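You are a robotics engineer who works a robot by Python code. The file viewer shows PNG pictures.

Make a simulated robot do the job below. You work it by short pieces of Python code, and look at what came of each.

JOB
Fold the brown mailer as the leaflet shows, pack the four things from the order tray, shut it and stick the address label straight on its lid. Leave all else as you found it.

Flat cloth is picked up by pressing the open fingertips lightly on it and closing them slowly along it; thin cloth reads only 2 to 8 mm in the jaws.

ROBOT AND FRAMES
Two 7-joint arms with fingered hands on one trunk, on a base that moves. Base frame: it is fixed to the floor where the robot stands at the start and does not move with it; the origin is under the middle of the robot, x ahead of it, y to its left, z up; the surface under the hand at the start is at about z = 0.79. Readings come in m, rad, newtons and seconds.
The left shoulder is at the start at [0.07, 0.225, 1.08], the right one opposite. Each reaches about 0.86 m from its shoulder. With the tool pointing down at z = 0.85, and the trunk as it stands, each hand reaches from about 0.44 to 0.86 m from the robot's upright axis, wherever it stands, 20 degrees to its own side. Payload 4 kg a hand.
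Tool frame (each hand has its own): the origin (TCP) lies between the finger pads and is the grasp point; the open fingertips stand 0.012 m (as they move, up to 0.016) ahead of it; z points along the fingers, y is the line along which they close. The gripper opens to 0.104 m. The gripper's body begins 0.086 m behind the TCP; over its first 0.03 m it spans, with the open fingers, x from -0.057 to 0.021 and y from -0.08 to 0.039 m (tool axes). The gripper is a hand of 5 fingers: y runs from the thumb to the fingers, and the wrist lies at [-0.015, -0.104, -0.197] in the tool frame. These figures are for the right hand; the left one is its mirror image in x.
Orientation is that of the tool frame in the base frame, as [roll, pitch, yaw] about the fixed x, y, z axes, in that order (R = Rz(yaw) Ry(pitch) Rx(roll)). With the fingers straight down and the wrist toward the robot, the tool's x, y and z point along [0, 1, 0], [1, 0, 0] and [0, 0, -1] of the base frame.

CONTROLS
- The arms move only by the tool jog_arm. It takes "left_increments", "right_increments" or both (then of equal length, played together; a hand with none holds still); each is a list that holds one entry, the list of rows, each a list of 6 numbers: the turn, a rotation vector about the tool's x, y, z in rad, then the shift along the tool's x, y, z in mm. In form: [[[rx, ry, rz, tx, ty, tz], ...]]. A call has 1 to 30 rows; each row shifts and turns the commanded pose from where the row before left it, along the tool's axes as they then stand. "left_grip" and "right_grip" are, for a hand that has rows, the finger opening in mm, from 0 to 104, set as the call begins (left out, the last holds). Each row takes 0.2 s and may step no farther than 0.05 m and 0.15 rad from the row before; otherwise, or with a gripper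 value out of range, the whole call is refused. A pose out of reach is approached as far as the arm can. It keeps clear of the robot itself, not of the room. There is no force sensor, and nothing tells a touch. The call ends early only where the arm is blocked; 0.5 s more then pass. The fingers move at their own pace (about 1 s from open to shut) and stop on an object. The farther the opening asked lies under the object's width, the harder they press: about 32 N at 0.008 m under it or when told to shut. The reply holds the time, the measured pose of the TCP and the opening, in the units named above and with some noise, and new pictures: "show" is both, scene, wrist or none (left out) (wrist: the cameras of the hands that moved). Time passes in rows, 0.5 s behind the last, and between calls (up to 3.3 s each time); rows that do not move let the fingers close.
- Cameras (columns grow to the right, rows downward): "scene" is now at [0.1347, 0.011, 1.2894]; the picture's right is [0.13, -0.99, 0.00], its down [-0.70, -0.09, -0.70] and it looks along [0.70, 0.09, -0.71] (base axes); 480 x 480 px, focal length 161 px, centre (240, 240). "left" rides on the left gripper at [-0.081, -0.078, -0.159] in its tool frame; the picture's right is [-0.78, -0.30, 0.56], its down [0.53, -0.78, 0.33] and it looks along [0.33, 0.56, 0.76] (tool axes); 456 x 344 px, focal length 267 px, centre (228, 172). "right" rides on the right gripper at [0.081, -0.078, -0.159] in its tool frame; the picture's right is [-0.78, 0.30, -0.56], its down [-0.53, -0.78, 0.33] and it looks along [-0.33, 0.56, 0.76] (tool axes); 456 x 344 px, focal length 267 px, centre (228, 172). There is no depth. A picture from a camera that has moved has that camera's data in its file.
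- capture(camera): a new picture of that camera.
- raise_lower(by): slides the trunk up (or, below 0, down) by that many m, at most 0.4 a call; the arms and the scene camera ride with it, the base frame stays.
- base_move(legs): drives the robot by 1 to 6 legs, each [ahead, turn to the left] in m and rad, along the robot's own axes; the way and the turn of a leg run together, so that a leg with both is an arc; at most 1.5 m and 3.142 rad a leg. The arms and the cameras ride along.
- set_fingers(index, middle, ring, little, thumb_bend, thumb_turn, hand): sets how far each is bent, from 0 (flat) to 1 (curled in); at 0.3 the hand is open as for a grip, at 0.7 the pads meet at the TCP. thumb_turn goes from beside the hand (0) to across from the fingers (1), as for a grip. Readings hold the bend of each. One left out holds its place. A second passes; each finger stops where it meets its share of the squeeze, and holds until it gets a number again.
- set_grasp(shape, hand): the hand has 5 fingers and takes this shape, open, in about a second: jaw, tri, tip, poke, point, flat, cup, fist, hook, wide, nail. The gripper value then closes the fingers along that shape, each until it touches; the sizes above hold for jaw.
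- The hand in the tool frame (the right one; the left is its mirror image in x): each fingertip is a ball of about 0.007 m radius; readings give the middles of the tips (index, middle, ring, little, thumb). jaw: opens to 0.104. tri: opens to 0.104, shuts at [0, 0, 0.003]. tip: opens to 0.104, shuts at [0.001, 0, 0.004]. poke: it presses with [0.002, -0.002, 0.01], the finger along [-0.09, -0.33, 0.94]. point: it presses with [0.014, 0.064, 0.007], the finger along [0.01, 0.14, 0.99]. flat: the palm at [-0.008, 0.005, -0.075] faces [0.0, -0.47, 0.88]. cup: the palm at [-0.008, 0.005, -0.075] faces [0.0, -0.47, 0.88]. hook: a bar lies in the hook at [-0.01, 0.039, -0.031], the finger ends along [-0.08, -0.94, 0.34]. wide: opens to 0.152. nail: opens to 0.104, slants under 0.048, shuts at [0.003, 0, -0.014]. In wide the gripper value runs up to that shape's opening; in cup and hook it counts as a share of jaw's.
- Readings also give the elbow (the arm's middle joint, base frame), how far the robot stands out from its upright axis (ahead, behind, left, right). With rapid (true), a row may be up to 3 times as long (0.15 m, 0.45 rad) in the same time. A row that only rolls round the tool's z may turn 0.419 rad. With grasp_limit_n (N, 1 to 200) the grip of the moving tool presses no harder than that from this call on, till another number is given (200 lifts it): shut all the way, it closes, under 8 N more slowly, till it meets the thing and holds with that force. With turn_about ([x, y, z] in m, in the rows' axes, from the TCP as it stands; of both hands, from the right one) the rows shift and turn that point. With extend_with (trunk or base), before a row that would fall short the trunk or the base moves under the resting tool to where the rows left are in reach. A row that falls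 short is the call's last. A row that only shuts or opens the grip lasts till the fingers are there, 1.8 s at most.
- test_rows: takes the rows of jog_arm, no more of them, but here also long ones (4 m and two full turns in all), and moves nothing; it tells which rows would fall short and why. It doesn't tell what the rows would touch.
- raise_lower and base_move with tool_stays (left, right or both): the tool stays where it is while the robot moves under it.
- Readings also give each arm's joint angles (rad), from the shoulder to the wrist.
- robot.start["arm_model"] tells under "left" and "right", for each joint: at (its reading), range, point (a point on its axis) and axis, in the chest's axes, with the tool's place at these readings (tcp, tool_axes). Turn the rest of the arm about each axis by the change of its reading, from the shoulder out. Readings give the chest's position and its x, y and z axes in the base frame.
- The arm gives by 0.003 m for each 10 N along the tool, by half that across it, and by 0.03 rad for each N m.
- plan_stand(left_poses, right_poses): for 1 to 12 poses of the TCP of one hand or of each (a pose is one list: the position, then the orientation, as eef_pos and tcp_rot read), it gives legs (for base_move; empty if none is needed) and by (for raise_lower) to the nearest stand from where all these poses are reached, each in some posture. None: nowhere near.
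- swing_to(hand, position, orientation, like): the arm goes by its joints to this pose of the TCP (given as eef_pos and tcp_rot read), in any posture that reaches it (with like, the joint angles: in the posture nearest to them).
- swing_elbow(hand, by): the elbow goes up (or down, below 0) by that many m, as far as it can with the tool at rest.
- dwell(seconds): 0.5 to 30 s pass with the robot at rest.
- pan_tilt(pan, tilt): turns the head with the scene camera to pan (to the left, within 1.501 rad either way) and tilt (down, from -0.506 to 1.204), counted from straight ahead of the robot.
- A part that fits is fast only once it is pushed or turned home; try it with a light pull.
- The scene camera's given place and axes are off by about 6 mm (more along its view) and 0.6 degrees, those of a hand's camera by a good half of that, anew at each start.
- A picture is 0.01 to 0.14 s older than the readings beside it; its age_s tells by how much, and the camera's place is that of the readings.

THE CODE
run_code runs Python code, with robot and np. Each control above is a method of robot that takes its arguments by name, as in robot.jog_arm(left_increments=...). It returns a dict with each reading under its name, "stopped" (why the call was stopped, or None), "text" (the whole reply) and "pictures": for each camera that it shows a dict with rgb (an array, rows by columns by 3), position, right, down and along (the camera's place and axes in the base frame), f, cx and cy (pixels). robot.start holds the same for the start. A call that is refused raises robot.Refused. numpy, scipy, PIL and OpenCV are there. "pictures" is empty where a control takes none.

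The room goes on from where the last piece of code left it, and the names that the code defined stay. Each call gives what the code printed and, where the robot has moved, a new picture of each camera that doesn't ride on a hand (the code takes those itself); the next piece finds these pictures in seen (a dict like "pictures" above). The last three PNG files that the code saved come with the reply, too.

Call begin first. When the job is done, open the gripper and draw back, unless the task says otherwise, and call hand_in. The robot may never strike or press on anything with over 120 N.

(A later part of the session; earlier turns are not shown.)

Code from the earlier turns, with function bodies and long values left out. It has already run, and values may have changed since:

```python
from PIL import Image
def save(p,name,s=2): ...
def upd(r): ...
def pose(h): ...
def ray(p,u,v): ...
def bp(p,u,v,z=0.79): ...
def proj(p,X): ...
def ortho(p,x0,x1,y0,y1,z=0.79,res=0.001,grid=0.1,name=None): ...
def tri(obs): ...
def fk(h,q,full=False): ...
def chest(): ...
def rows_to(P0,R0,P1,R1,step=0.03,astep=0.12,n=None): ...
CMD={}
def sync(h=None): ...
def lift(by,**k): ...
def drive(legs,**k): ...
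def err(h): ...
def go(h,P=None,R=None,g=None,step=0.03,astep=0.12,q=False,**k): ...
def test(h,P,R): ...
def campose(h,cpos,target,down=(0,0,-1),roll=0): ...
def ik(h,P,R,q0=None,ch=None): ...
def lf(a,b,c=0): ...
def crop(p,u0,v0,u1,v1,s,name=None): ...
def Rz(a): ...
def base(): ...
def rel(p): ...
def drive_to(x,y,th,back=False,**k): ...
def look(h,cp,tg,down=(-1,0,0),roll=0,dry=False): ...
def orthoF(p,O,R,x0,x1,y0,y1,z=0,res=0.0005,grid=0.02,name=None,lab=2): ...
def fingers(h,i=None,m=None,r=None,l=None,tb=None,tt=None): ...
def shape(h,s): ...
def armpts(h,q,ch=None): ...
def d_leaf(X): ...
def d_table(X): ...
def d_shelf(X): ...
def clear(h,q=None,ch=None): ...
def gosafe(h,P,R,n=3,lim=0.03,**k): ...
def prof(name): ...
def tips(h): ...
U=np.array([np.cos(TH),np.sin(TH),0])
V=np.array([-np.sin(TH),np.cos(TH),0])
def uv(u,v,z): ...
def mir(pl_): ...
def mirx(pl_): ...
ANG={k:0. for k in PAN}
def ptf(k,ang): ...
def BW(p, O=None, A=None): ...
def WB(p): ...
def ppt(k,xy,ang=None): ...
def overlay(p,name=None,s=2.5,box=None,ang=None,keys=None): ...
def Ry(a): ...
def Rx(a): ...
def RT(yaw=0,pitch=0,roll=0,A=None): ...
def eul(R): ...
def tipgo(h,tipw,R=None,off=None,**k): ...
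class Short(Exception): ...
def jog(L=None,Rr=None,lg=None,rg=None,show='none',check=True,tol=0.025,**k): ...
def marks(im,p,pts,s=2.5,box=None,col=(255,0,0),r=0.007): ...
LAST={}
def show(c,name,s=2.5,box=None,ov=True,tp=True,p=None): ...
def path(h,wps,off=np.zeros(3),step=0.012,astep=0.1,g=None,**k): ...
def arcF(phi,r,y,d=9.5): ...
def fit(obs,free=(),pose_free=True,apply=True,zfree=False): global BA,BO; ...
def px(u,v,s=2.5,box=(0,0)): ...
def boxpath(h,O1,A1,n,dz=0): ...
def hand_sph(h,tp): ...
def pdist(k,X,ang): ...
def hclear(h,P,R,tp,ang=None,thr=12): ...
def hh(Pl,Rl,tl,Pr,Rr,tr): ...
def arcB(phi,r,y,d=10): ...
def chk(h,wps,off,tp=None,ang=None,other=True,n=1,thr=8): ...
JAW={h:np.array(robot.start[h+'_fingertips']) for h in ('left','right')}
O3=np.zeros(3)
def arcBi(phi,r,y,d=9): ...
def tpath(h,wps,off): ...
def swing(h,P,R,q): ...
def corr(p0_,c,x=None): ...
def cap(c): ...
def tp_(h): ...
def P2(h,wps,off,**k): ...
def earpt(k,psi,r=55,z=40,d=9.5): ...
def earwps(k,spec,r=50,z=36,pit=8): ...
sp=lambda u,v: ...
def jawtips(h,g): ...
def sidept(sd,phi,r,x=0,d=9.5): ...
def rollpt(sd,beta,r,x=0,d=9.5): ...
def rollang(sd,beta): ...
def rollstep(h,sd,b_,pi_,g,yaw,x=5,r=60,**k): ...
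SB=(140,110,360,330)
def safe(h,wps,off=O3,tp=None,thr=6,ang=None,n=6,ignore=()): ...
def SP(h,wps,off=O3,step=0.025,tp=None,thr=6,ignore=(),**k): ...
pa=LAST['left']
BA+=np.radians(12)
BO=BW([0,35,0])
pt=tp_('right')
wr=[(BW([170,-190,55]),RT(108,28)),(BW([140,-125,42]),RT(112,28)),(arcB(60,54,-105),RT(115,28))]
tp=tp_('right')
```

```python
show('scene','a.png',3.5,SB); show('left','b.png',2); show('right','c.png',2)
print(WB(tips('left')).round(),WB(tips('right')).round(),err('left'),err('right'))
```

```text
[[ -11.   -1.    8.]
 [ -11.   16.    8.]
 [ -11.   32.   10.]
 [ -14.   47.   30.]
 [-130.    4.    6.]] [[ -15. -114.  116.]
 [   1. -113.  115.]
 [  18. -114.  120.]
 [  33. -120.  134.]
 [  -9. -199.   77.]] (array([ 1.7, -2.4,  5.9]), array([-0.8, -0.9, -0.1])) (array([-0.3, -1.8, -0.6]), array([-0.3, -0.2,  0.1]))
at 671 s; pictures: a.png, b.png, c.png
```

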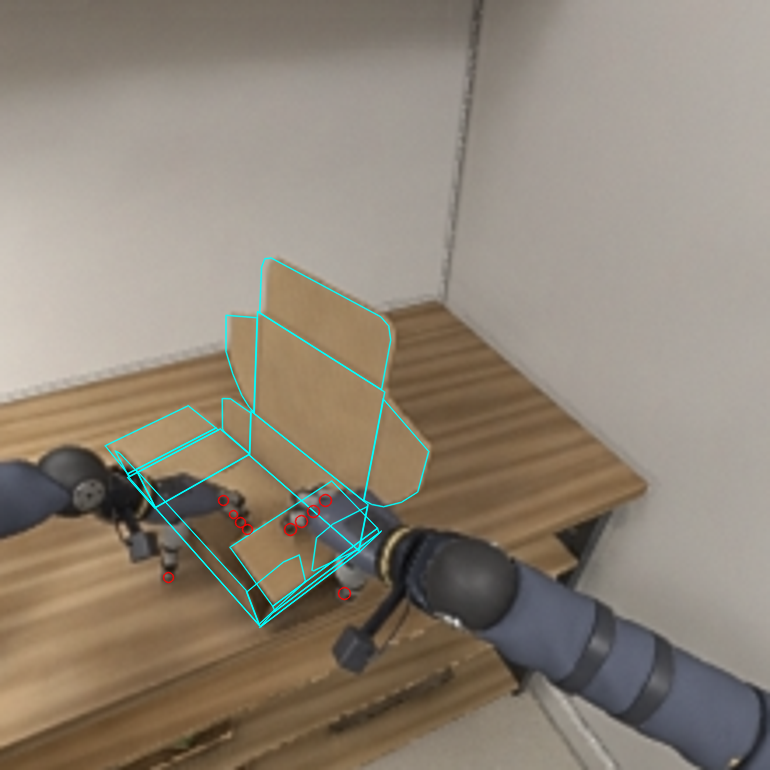

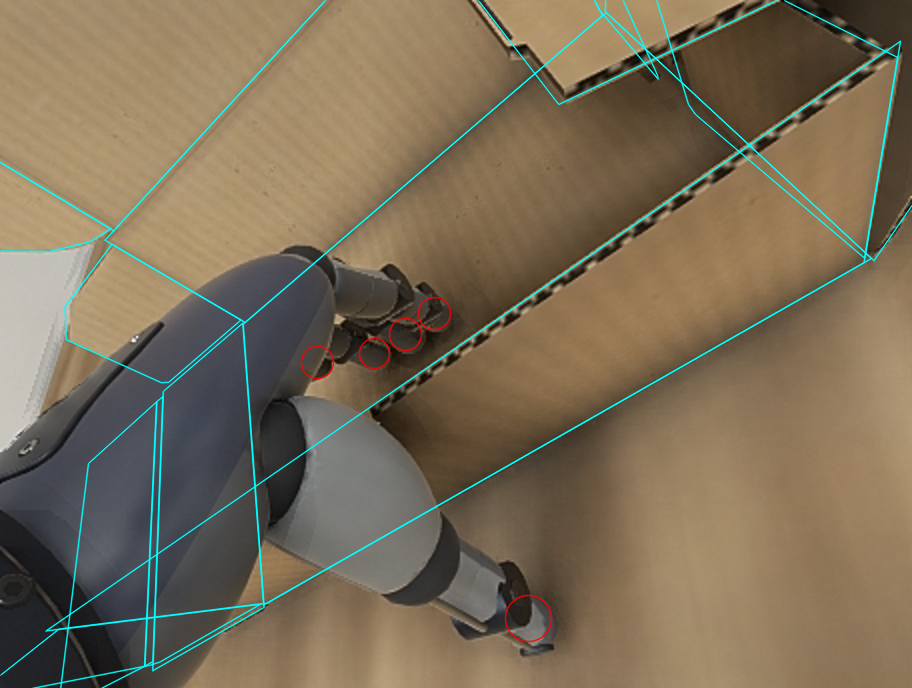

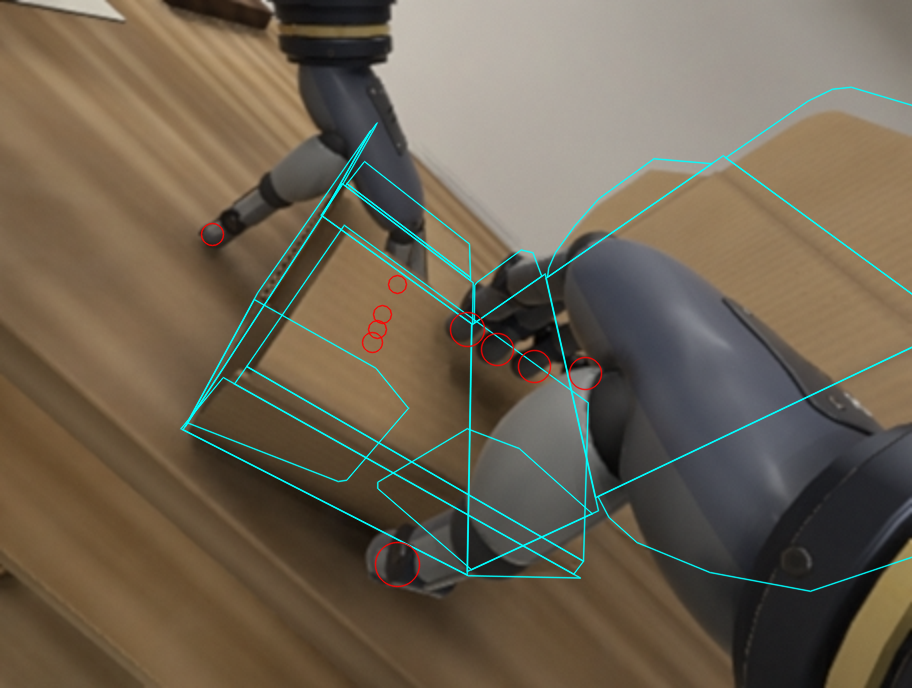

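```python
tp=jawtips('right',80)
path('right',[(BW([0,-98,100]),RT(90,25)),(BW([0,-66,102]),RT(90,25))],tp[1],step=0.007,g=80)
print(WB(tips('right'))[[1,4]].round(),err('right'))
rollstep('right','R',-5,22,70,90,x=0)
show('scene','a.png',3.5,SB); show('left','b.png',2); show('right','c.png',2)
```

```text
[[  -0.  -66.  102.]
 [ -10. -153.   62.]] (array([-0.1, -0.6,  0.3]), array([-0.3, -0.2,  0.1]))
-5 [[   0.  -64.   93.]
 [ -11. -143.   61.]] (array([ 0.5, -0.7,  1.6]), array([-0.2, -0.2,  0. ])) 0.0712
at 674 s; pictures: scene, a.png, b.png, c.png
```

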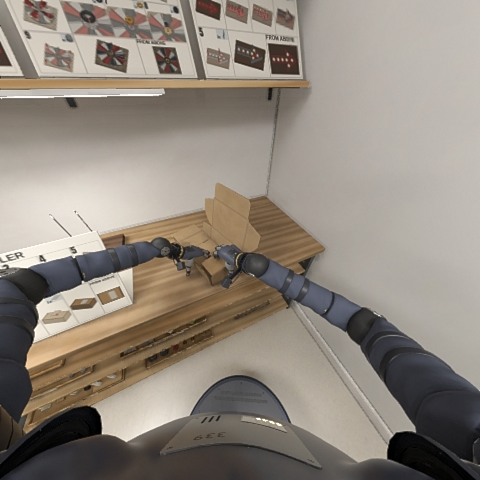

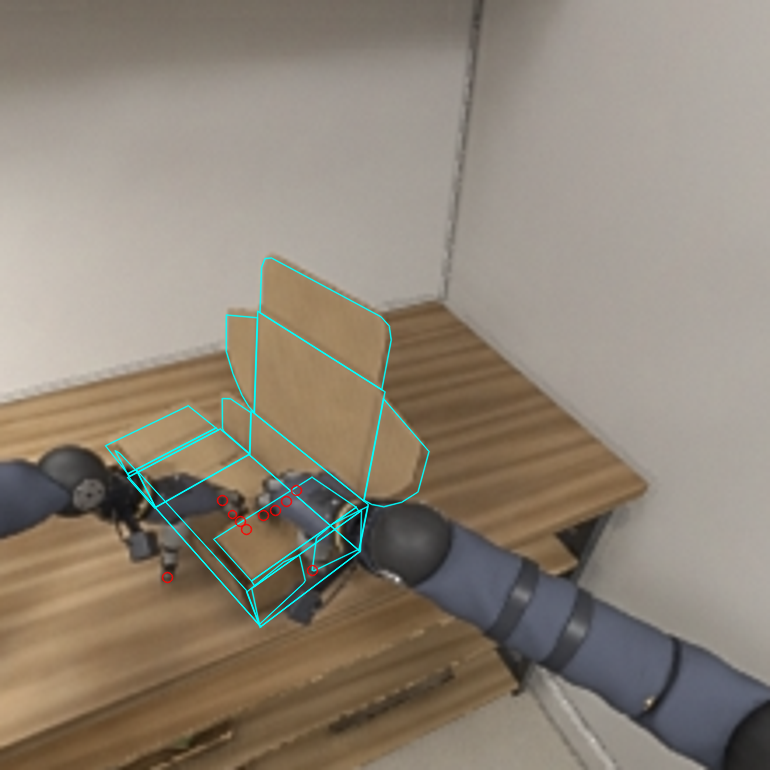

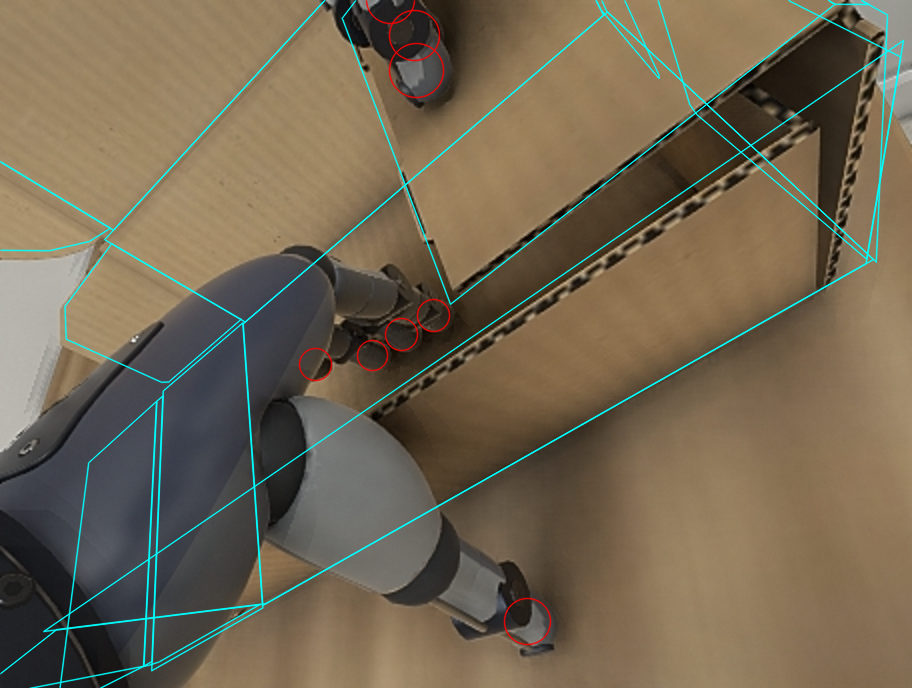

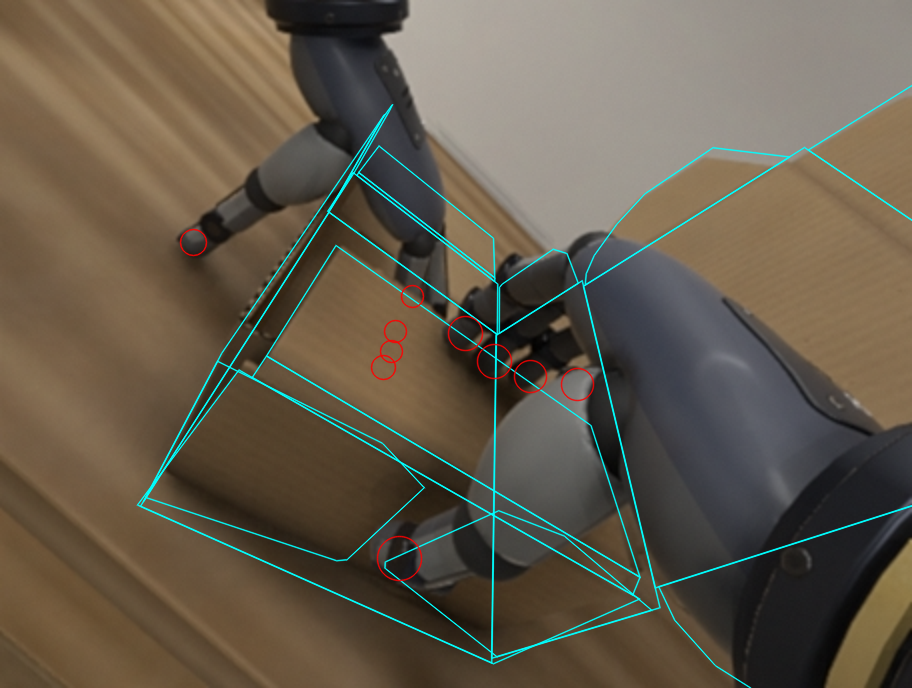

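```python
p=LAST['left']
show('left','b.png',3,(156,0,456,200),ov=False,p=p)
obs=[(p,'F',(-82,-126),px(822,290,2)),(p,'F',(-165.5,-126),px(818,128,2)),(p,'R',(-83,-211),px(880,35,2)),(p,'R2',(-76,-301),px(452,293,2)),
     (p,'F',((-82,-126),(-82,126)),px(500,470,2)),(p,'F',((-165.5,-126),(-165.5,126)),px(400,405,2))]
fit(obs,free=('F','R','R2'),apply=False)
print(WB(tips('left')).round(),err('left'))
```

```text
shift [11.7  6.7 -1.1 -0. ] {'F': np.float64(82.3), 'R': np.float64(80.5), 'R2': np.float64(56.6)} res [-4.8  2.8  2.4 -0.7  1.2 -3.1 -2.4  4.2 -2.  -1.8]
[[ -11.   -0.    8.]
 [  -9.   18.    7.]
 [ -11.   33.   10.]
 [ -14.   48.   30.]
 [-130.    5.    6.]] (array([ 2.2, -1.9,  5.5]), array([-1. , -1. ,  0.1]))
at 674 s; pictures: b.png
```

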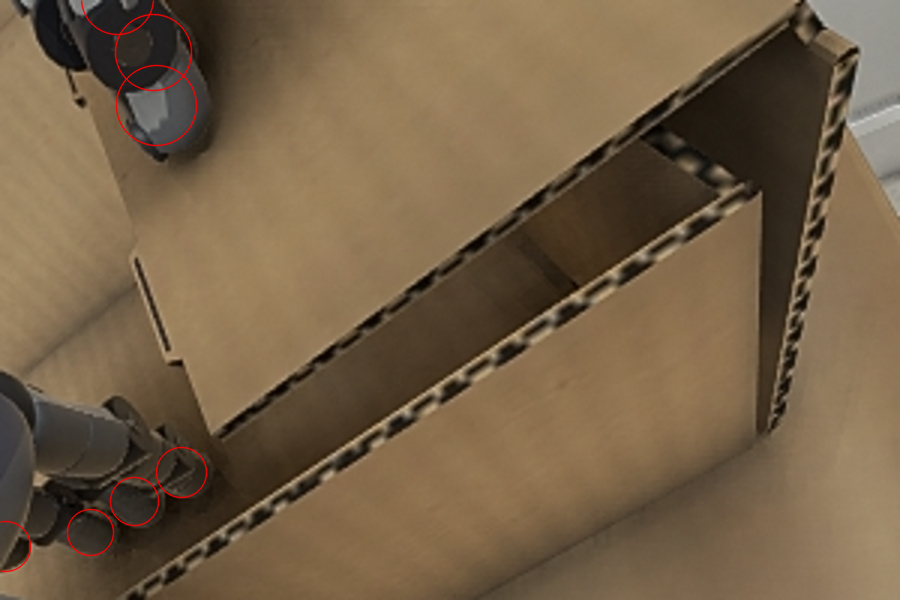

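```python
fit(obs,free=('F','R','R2'))
show('left','b.png',2); im=show('right',None,3,(40,90,340,344),ov=False); im=(255*(im/255.)**0.6).astype(np.uint8); Image.fromarray(im).save('c.png'); show('right','a.png',2,p=LAST['right'])
```

```text
shift [11.7  6.7 -1.1 -0. ] {'F': np.float64(82.3), 'R': np.float64(80.5), 'R2': np.float64(56.6)} res [-4.8  2.8  2.4 -0.7  1.2 -3.1 -2.4  4.2 -2.  -1.8]
at 674 s; pictures: b.png, c.png, a.png
```

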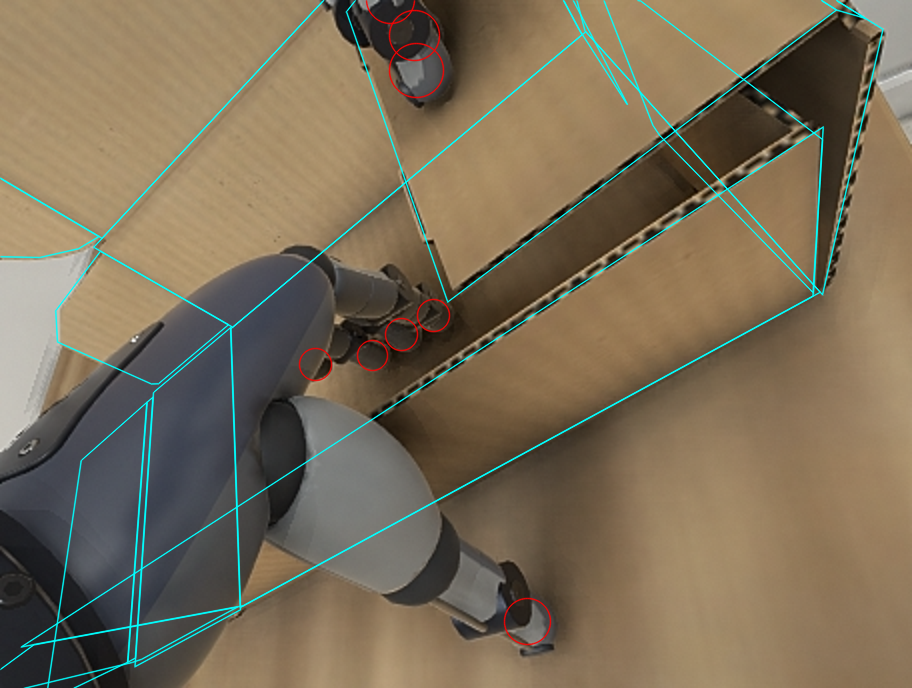

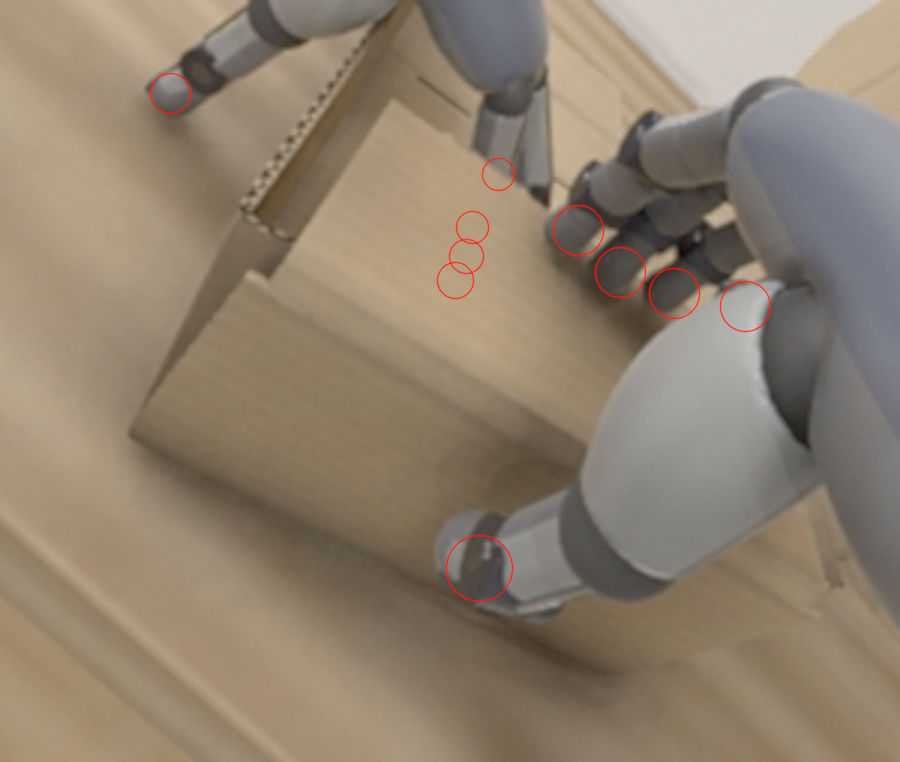

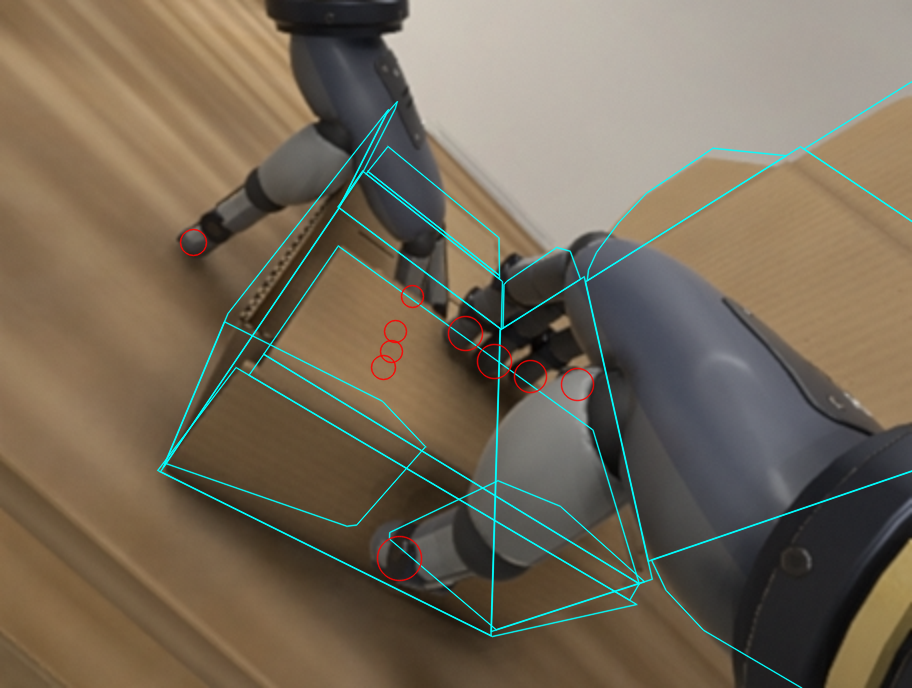

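```python
def rolltab(h,sd,b_,pi_,g,yaw,r=60,x=0):
    tp=jawtips(h,g); R=RT(yaw,pi_); X=rollpt(sd,b_,r,x); P=X-R@tp[1]
    return WB(tp@R.T+P)
for b_,pi_,g in [(-5,22,66),(-15,18,63),(-25,14,60),(-35,10,55),(-50,8,45),(-70,3,28),(-90,0,8)]:
    print(b_,pi_,g,rolltab('right','R',b_,pi_,g,90)[[1,4]].round().tolist())
go('left',CMD['left'][0]-[0,0,0.002]); print(WB(tips('left')).round())
rollstep('right','R',-12,19,64,90,x=0)
show('left','b.png',2); show('right','a.png',2)
```

```text
-5 22 66 [[-0.0, -62.0, 92.0], [-11.0, -137.0, 63.0]]
-15 18 63 [[0.0, -62.0, 81.0], [-11.0, -135.0, 58.0]]
-25 14 60 [[-0.0, -64.0, 70.0], [-11.0, -136.0, 53.0]]
-35 10 55 [[-0.0, -67.0, 60.0], [-11.0, -135.0, 48.0]]
-50 8 45 [[-0.0, -76.0, 46.0], [-11.0, -134.0, 38.0]]
-70 3 28 [[-0.0, -92.0, 31.0], [-11.0, -134.0, 29.0]]
-90 0 8 [[-0.0, -112.0, 23.0], [-11.0, -133.0, 24.0]]
left at [ 0.6743 -0.3639  0.8023] err [ 2.5 -2.   7.3] [-1.  -1.1  0.3] w 0.1013
[[ -12.  -13.    8.]
 [ -12.    4.    7.]
 [ -13.   20.   10.]
 [ -16.   35.   30.]
 [-131.  -11.    6.]]
-12 [[   1.  -61.   86.]
 [ -10. -143.   59.]] (array([ 1. , -1. ,  2.1]), array([ 0.1, -0.2, -0.1])) 0.0682
at 676 s; pictures: scene, b.png, a.png
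```

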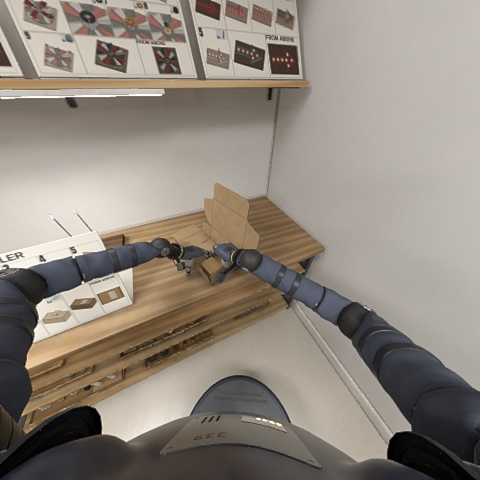

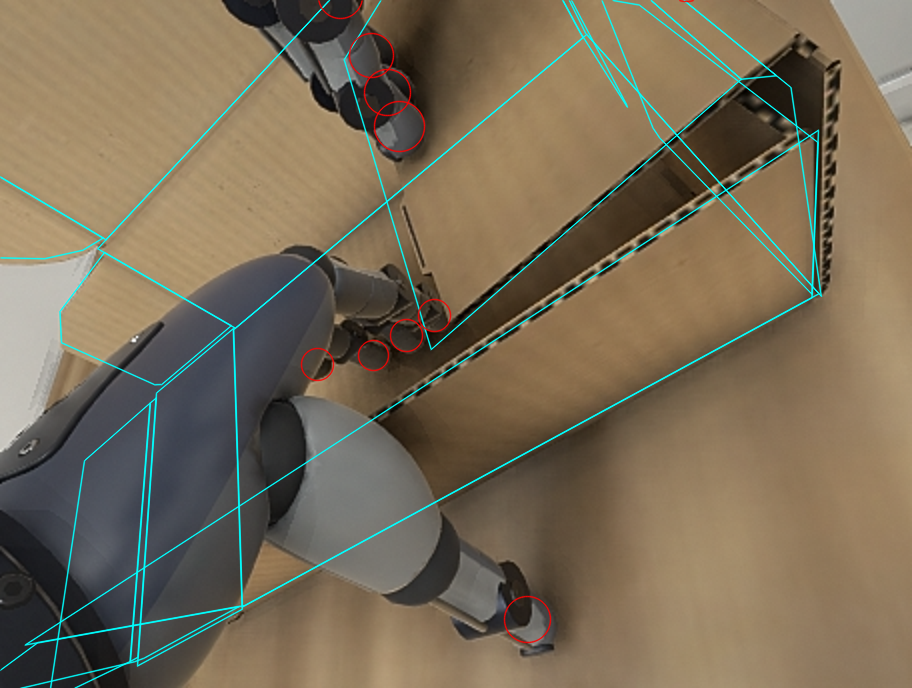

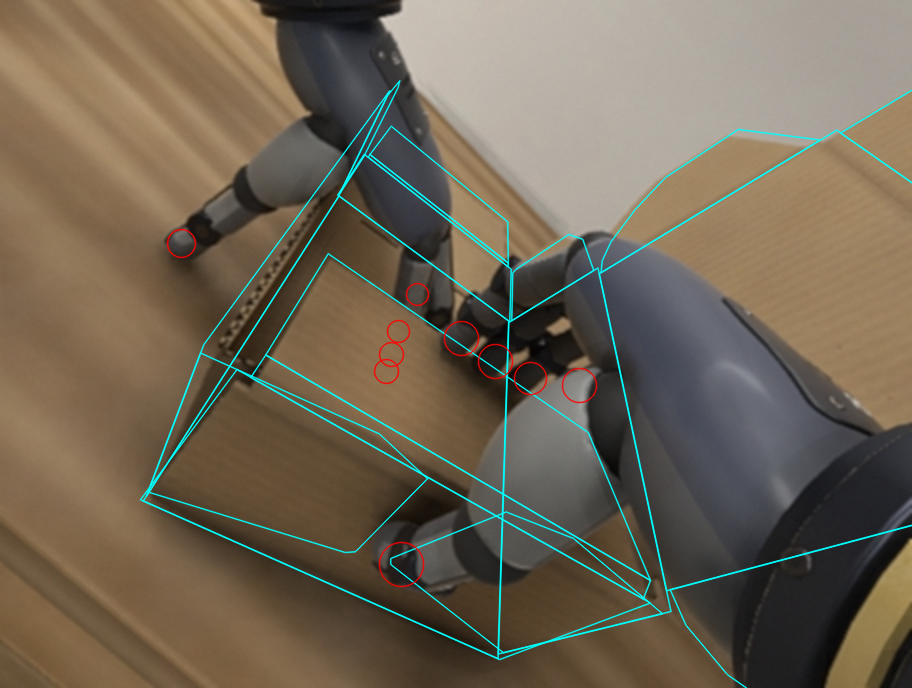

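```python
for b_,pi_,g in [(-25,14,60),(-36,10,55)]:
    rollstep('right','R',b_,pi_,g,90,x=0)
    if err('right')[0][2]>6: break
show('left','b.png',2); show('right','a.png',2);show('scene','c.png',3.5,SB)
```

```text
-25 [[   1.  -69.   73.]
 [ -10. -130.   58.]] (array([ 1.4, -1.1,  5. ]), array([ 0.5, -0.7, -0.2])) 0.0452
-36 [[   0.  -67.   58.]
 [ -11. -136.   46.]] (array([ 1.1, -0.1,  0. ]), array([-0.3, -0.1, -0.2])) 0.053
at 678 s; pictures: scene, b.png, a.png, c.png
```

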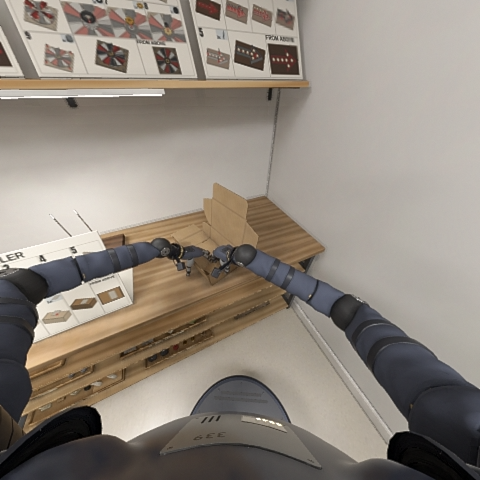

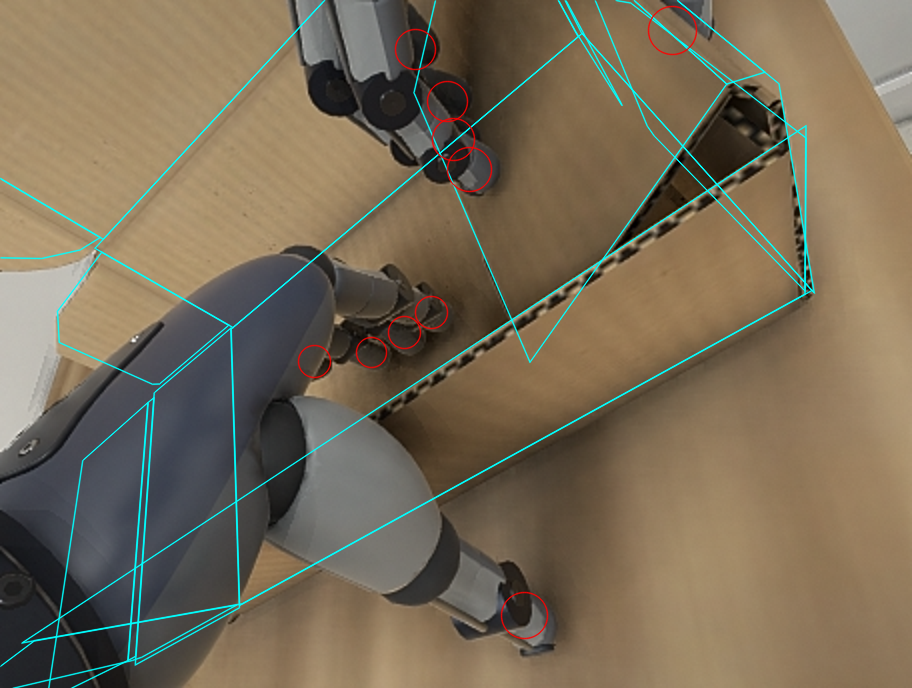

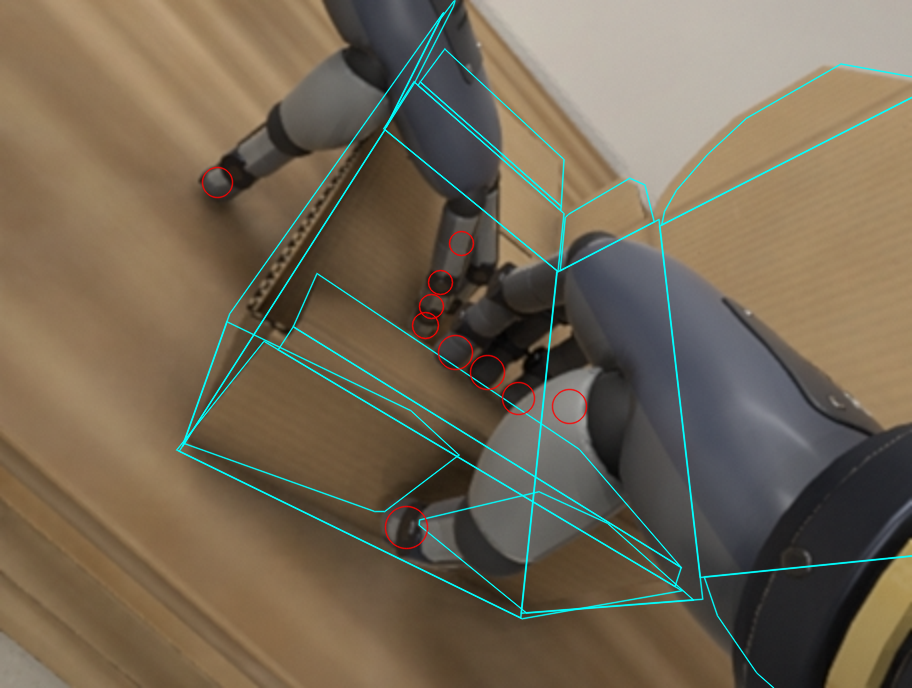

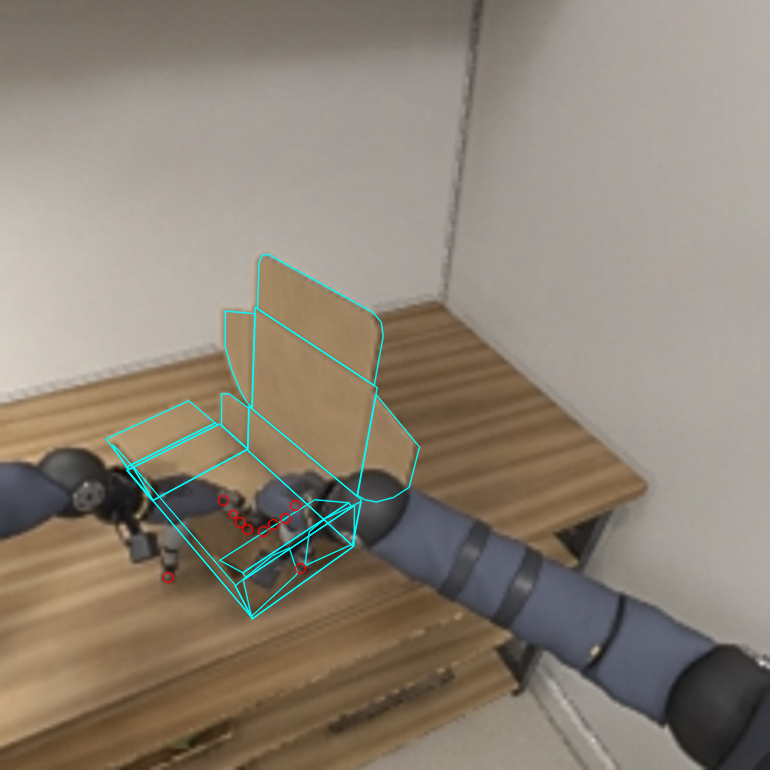

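```python
for b_,pi_,g in [(-50,8,46),(-66,4,32),(-78,1,20)]:
    rollstep('right','R',b_,pi_,g,90,x=0)
    if err('right')[0][2]>6: break
show('left','b.png',2); show('right','a.png',2);show('scene','c.png',3.5,SB)
```

```text
-50 [[  -0.  -75.   50.]
 [ -11. -133.   41.]] (array([0.5, 0. , 4. ]), array([ 0.1, -0.5, -0.2])) 0.0455
-66 [[  -0.  -75.   48.]
 [ -11. -132.   43.]] (array([ 4.2,  2.4, 12.3]), array([ 0.5, -1.8, -0. ])) 0.0451
at 680 s; pictures: scene, b.png, a.png, c.png
```

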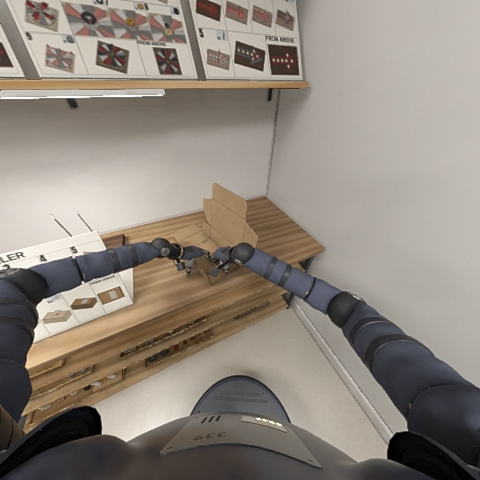

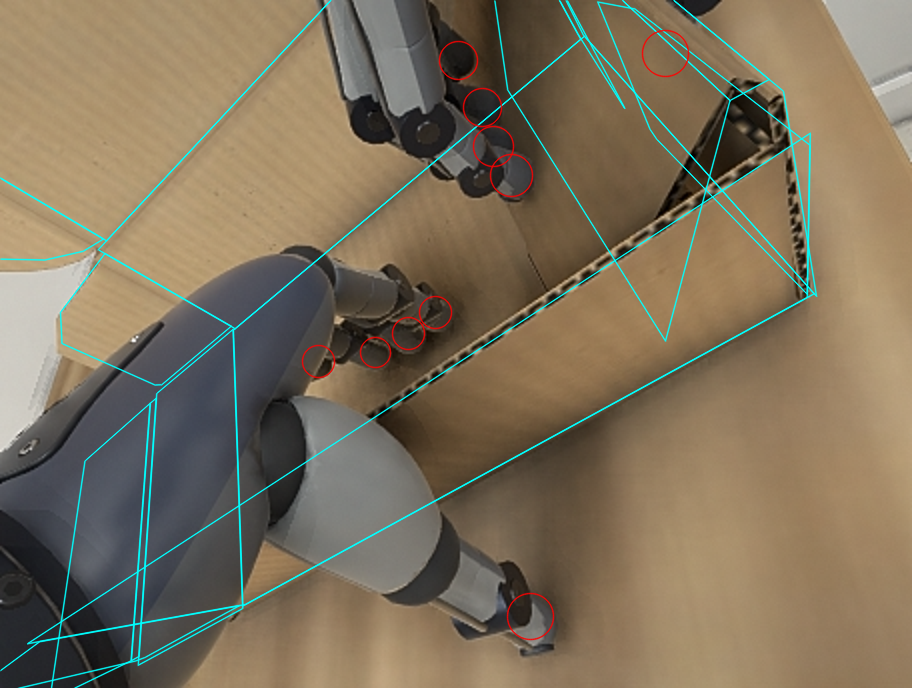

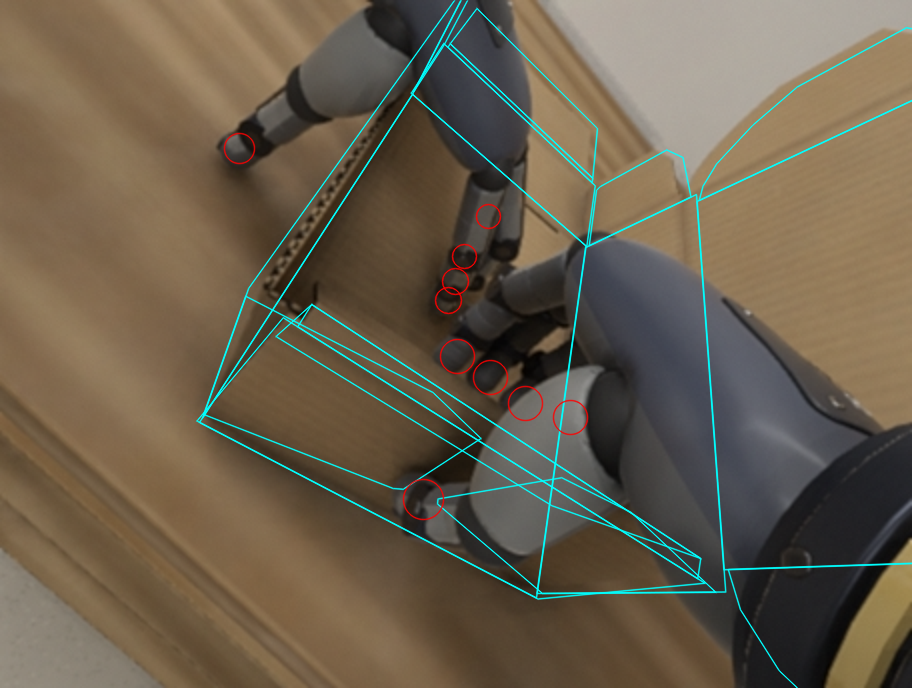

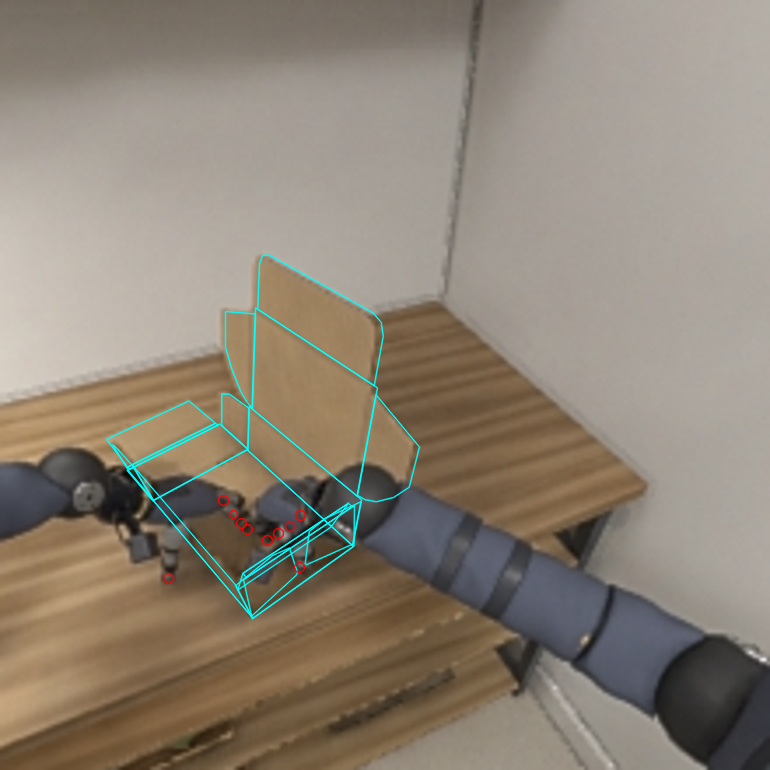

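```python
rollstep('right','R',-40,9,53,90,x=0)
show('left','b.png',4,(280,0,456,170),ov=False); show('right','a.png',2)
off=JAW['left'][1]
w=[(BW([-12,4,120]),RT(0)),(BW([-60,10,330]),RT(5,5)),(BW([215,10,345]),RT(5,5)),(BW([190,10,275]),RT(5,5)),(BW([60,10,290]),RT(5,5))]
chk('left',w,off)
print(ppt('T',[(404,0),(326,0)]))
```

```text
-40 [[   0.  -70.   56.]
 [ -12. -134.   46.]] (array([ 0.2, -0.3,  0.9]), array([-0.2, -0.4, -0.2])) 0.0519
0 [-12.   4. 120.] {}   (34, 'idx', 'mid')
1 [-60.  10. 330.] {}   
2 [215.  10. 345.] {}   
3 [190.  10. 275.] {}   
4 [ 60.  10. 290.] {}   
[[137.9147   0.     317.1081]
 [124.3702   0.     240.2931]]
at 681 s; pictures: scene, b.png, a.png
```

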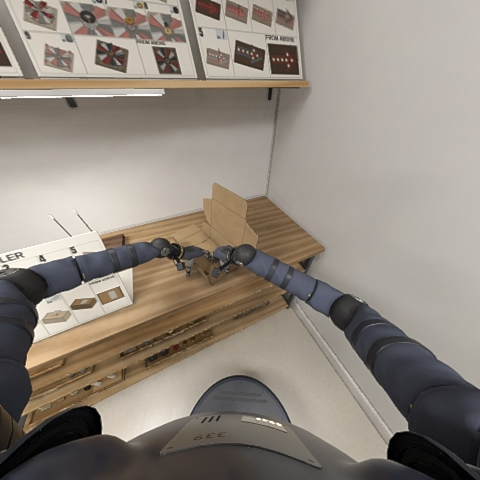

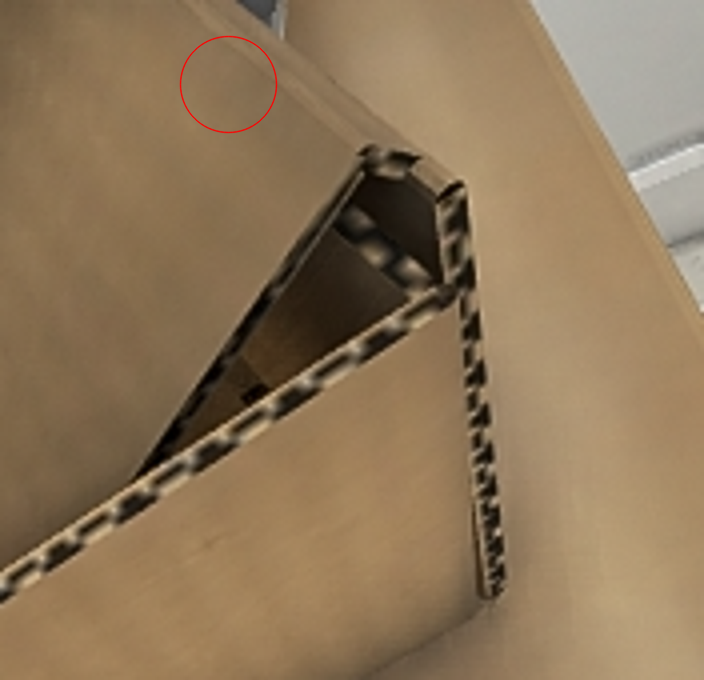

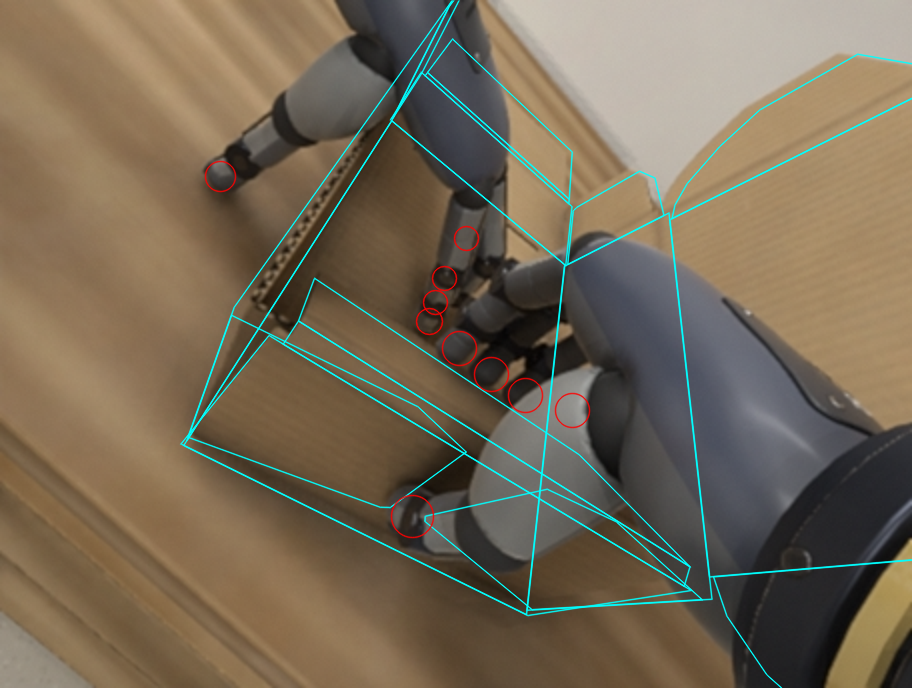

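```python
rollstep('right','R',-45,8,49,90,x=0)
P2('left',[(BW([-12,6,25]),RT(0))],off,step=0.01)
SP('left',[(BW([-12,8,120]),RT(0)),(BW([-20,10,250]),RT(5,5)),(BW([30,10,350]),RT(5,5)),(BW([185,10,350]),RT(5,5))],off,step=0.035)
print(clear('left'))
show('left','b.png',2); show('right','a.png',2);show('scene','c.png',3.5,SB)
```

```text
-45 [[  -1.  -72.   50.]
 [ -12. -133.   42.]] (array([-0.8, -0.4,  0.6]), array([-0.1, -0.1, -0.2])) 0.0472
{'leaf': (0.233, 'upper'), 'table': (0.392, 'upper'), 'shelf': (0.207, 'fore'), 'rwall': (0.447, 'hand'), 'bwall': (0.394, 'hand')}
at 686 s; pictures: scene, b.png, a.png, c.png
```

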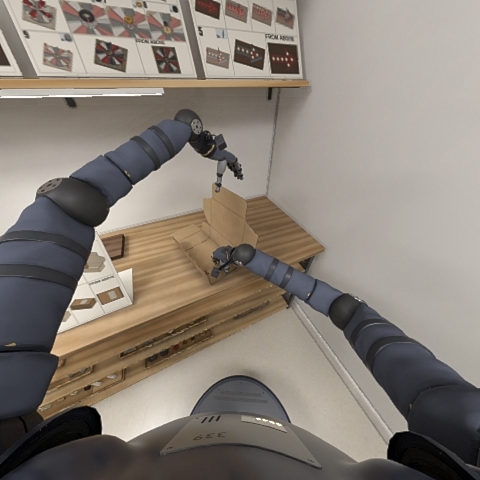

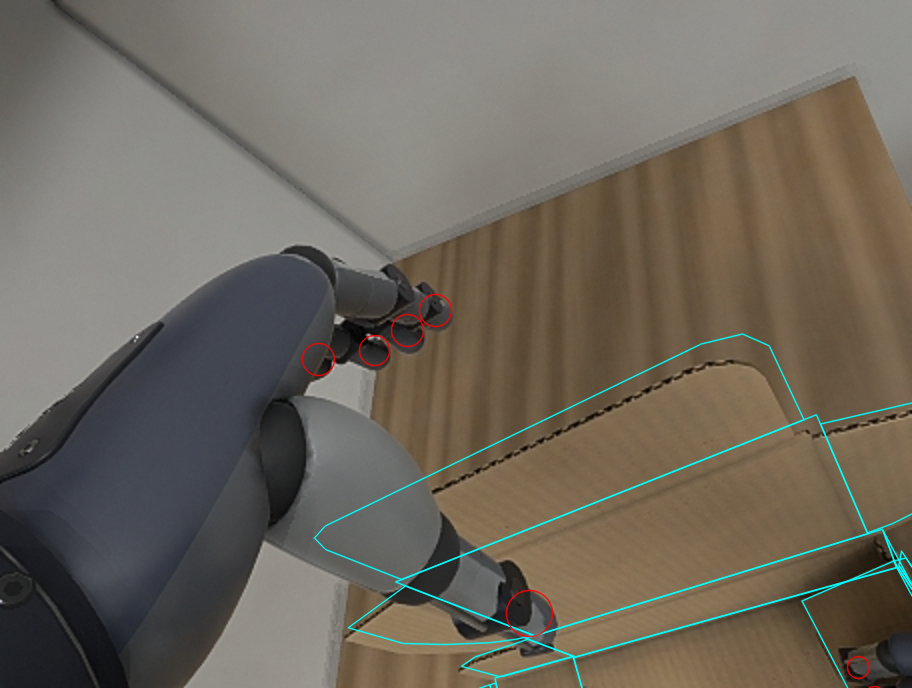

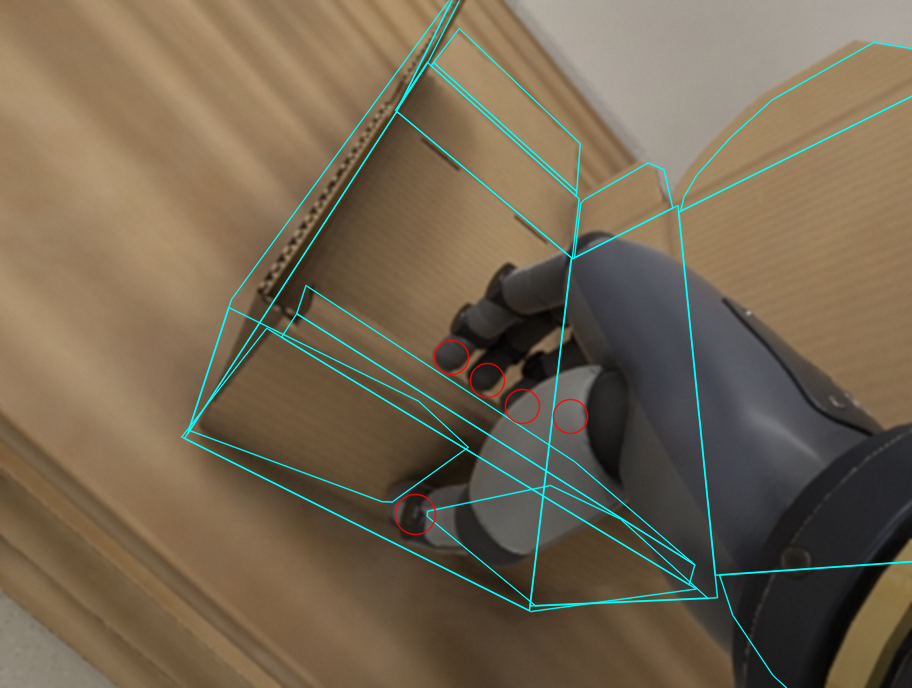

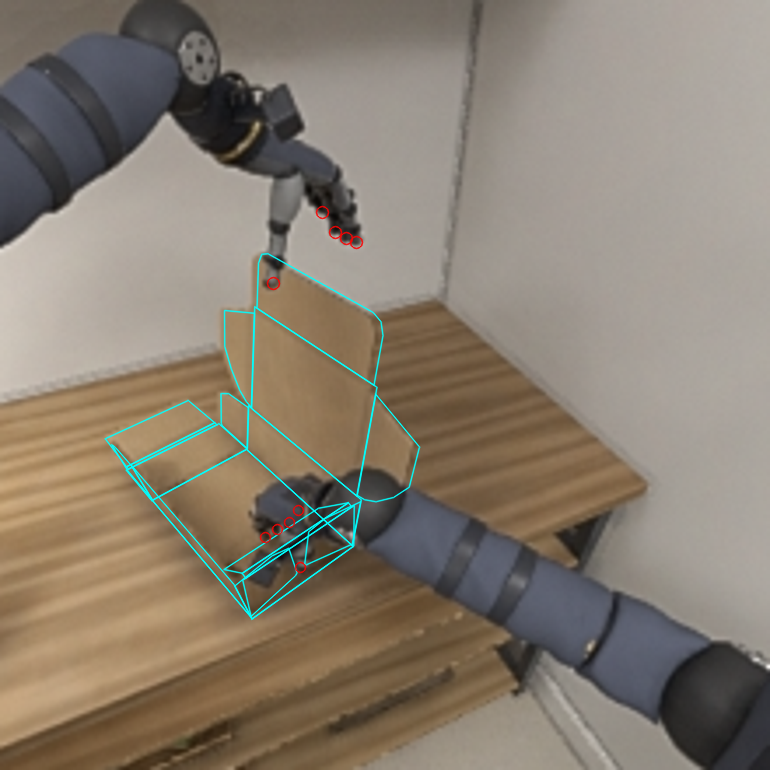

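```python
ANG['B']=82
SP('left',[(BW([170,0,278]),RT(5,5))],off,step=0.02)
P2('left',[(BW([80,0,280]),RT(3,5))],off,step=0.012)
ANG['B']=90
print(err('left'),err('right'))
show('left','b.png',2); show('right','a.png',2);show('scene','c.png',3.5,SB)
```

```text
(array([-0.9, -1.6,  1.5]), array([ 0. ,  0.2, -0.1])) (array([ 1.4, -1.4,  0.2]), array([-0.2, -0.1, -0.1]))
at 689 s; pictures: scene, b.png, a.png, c.png
```

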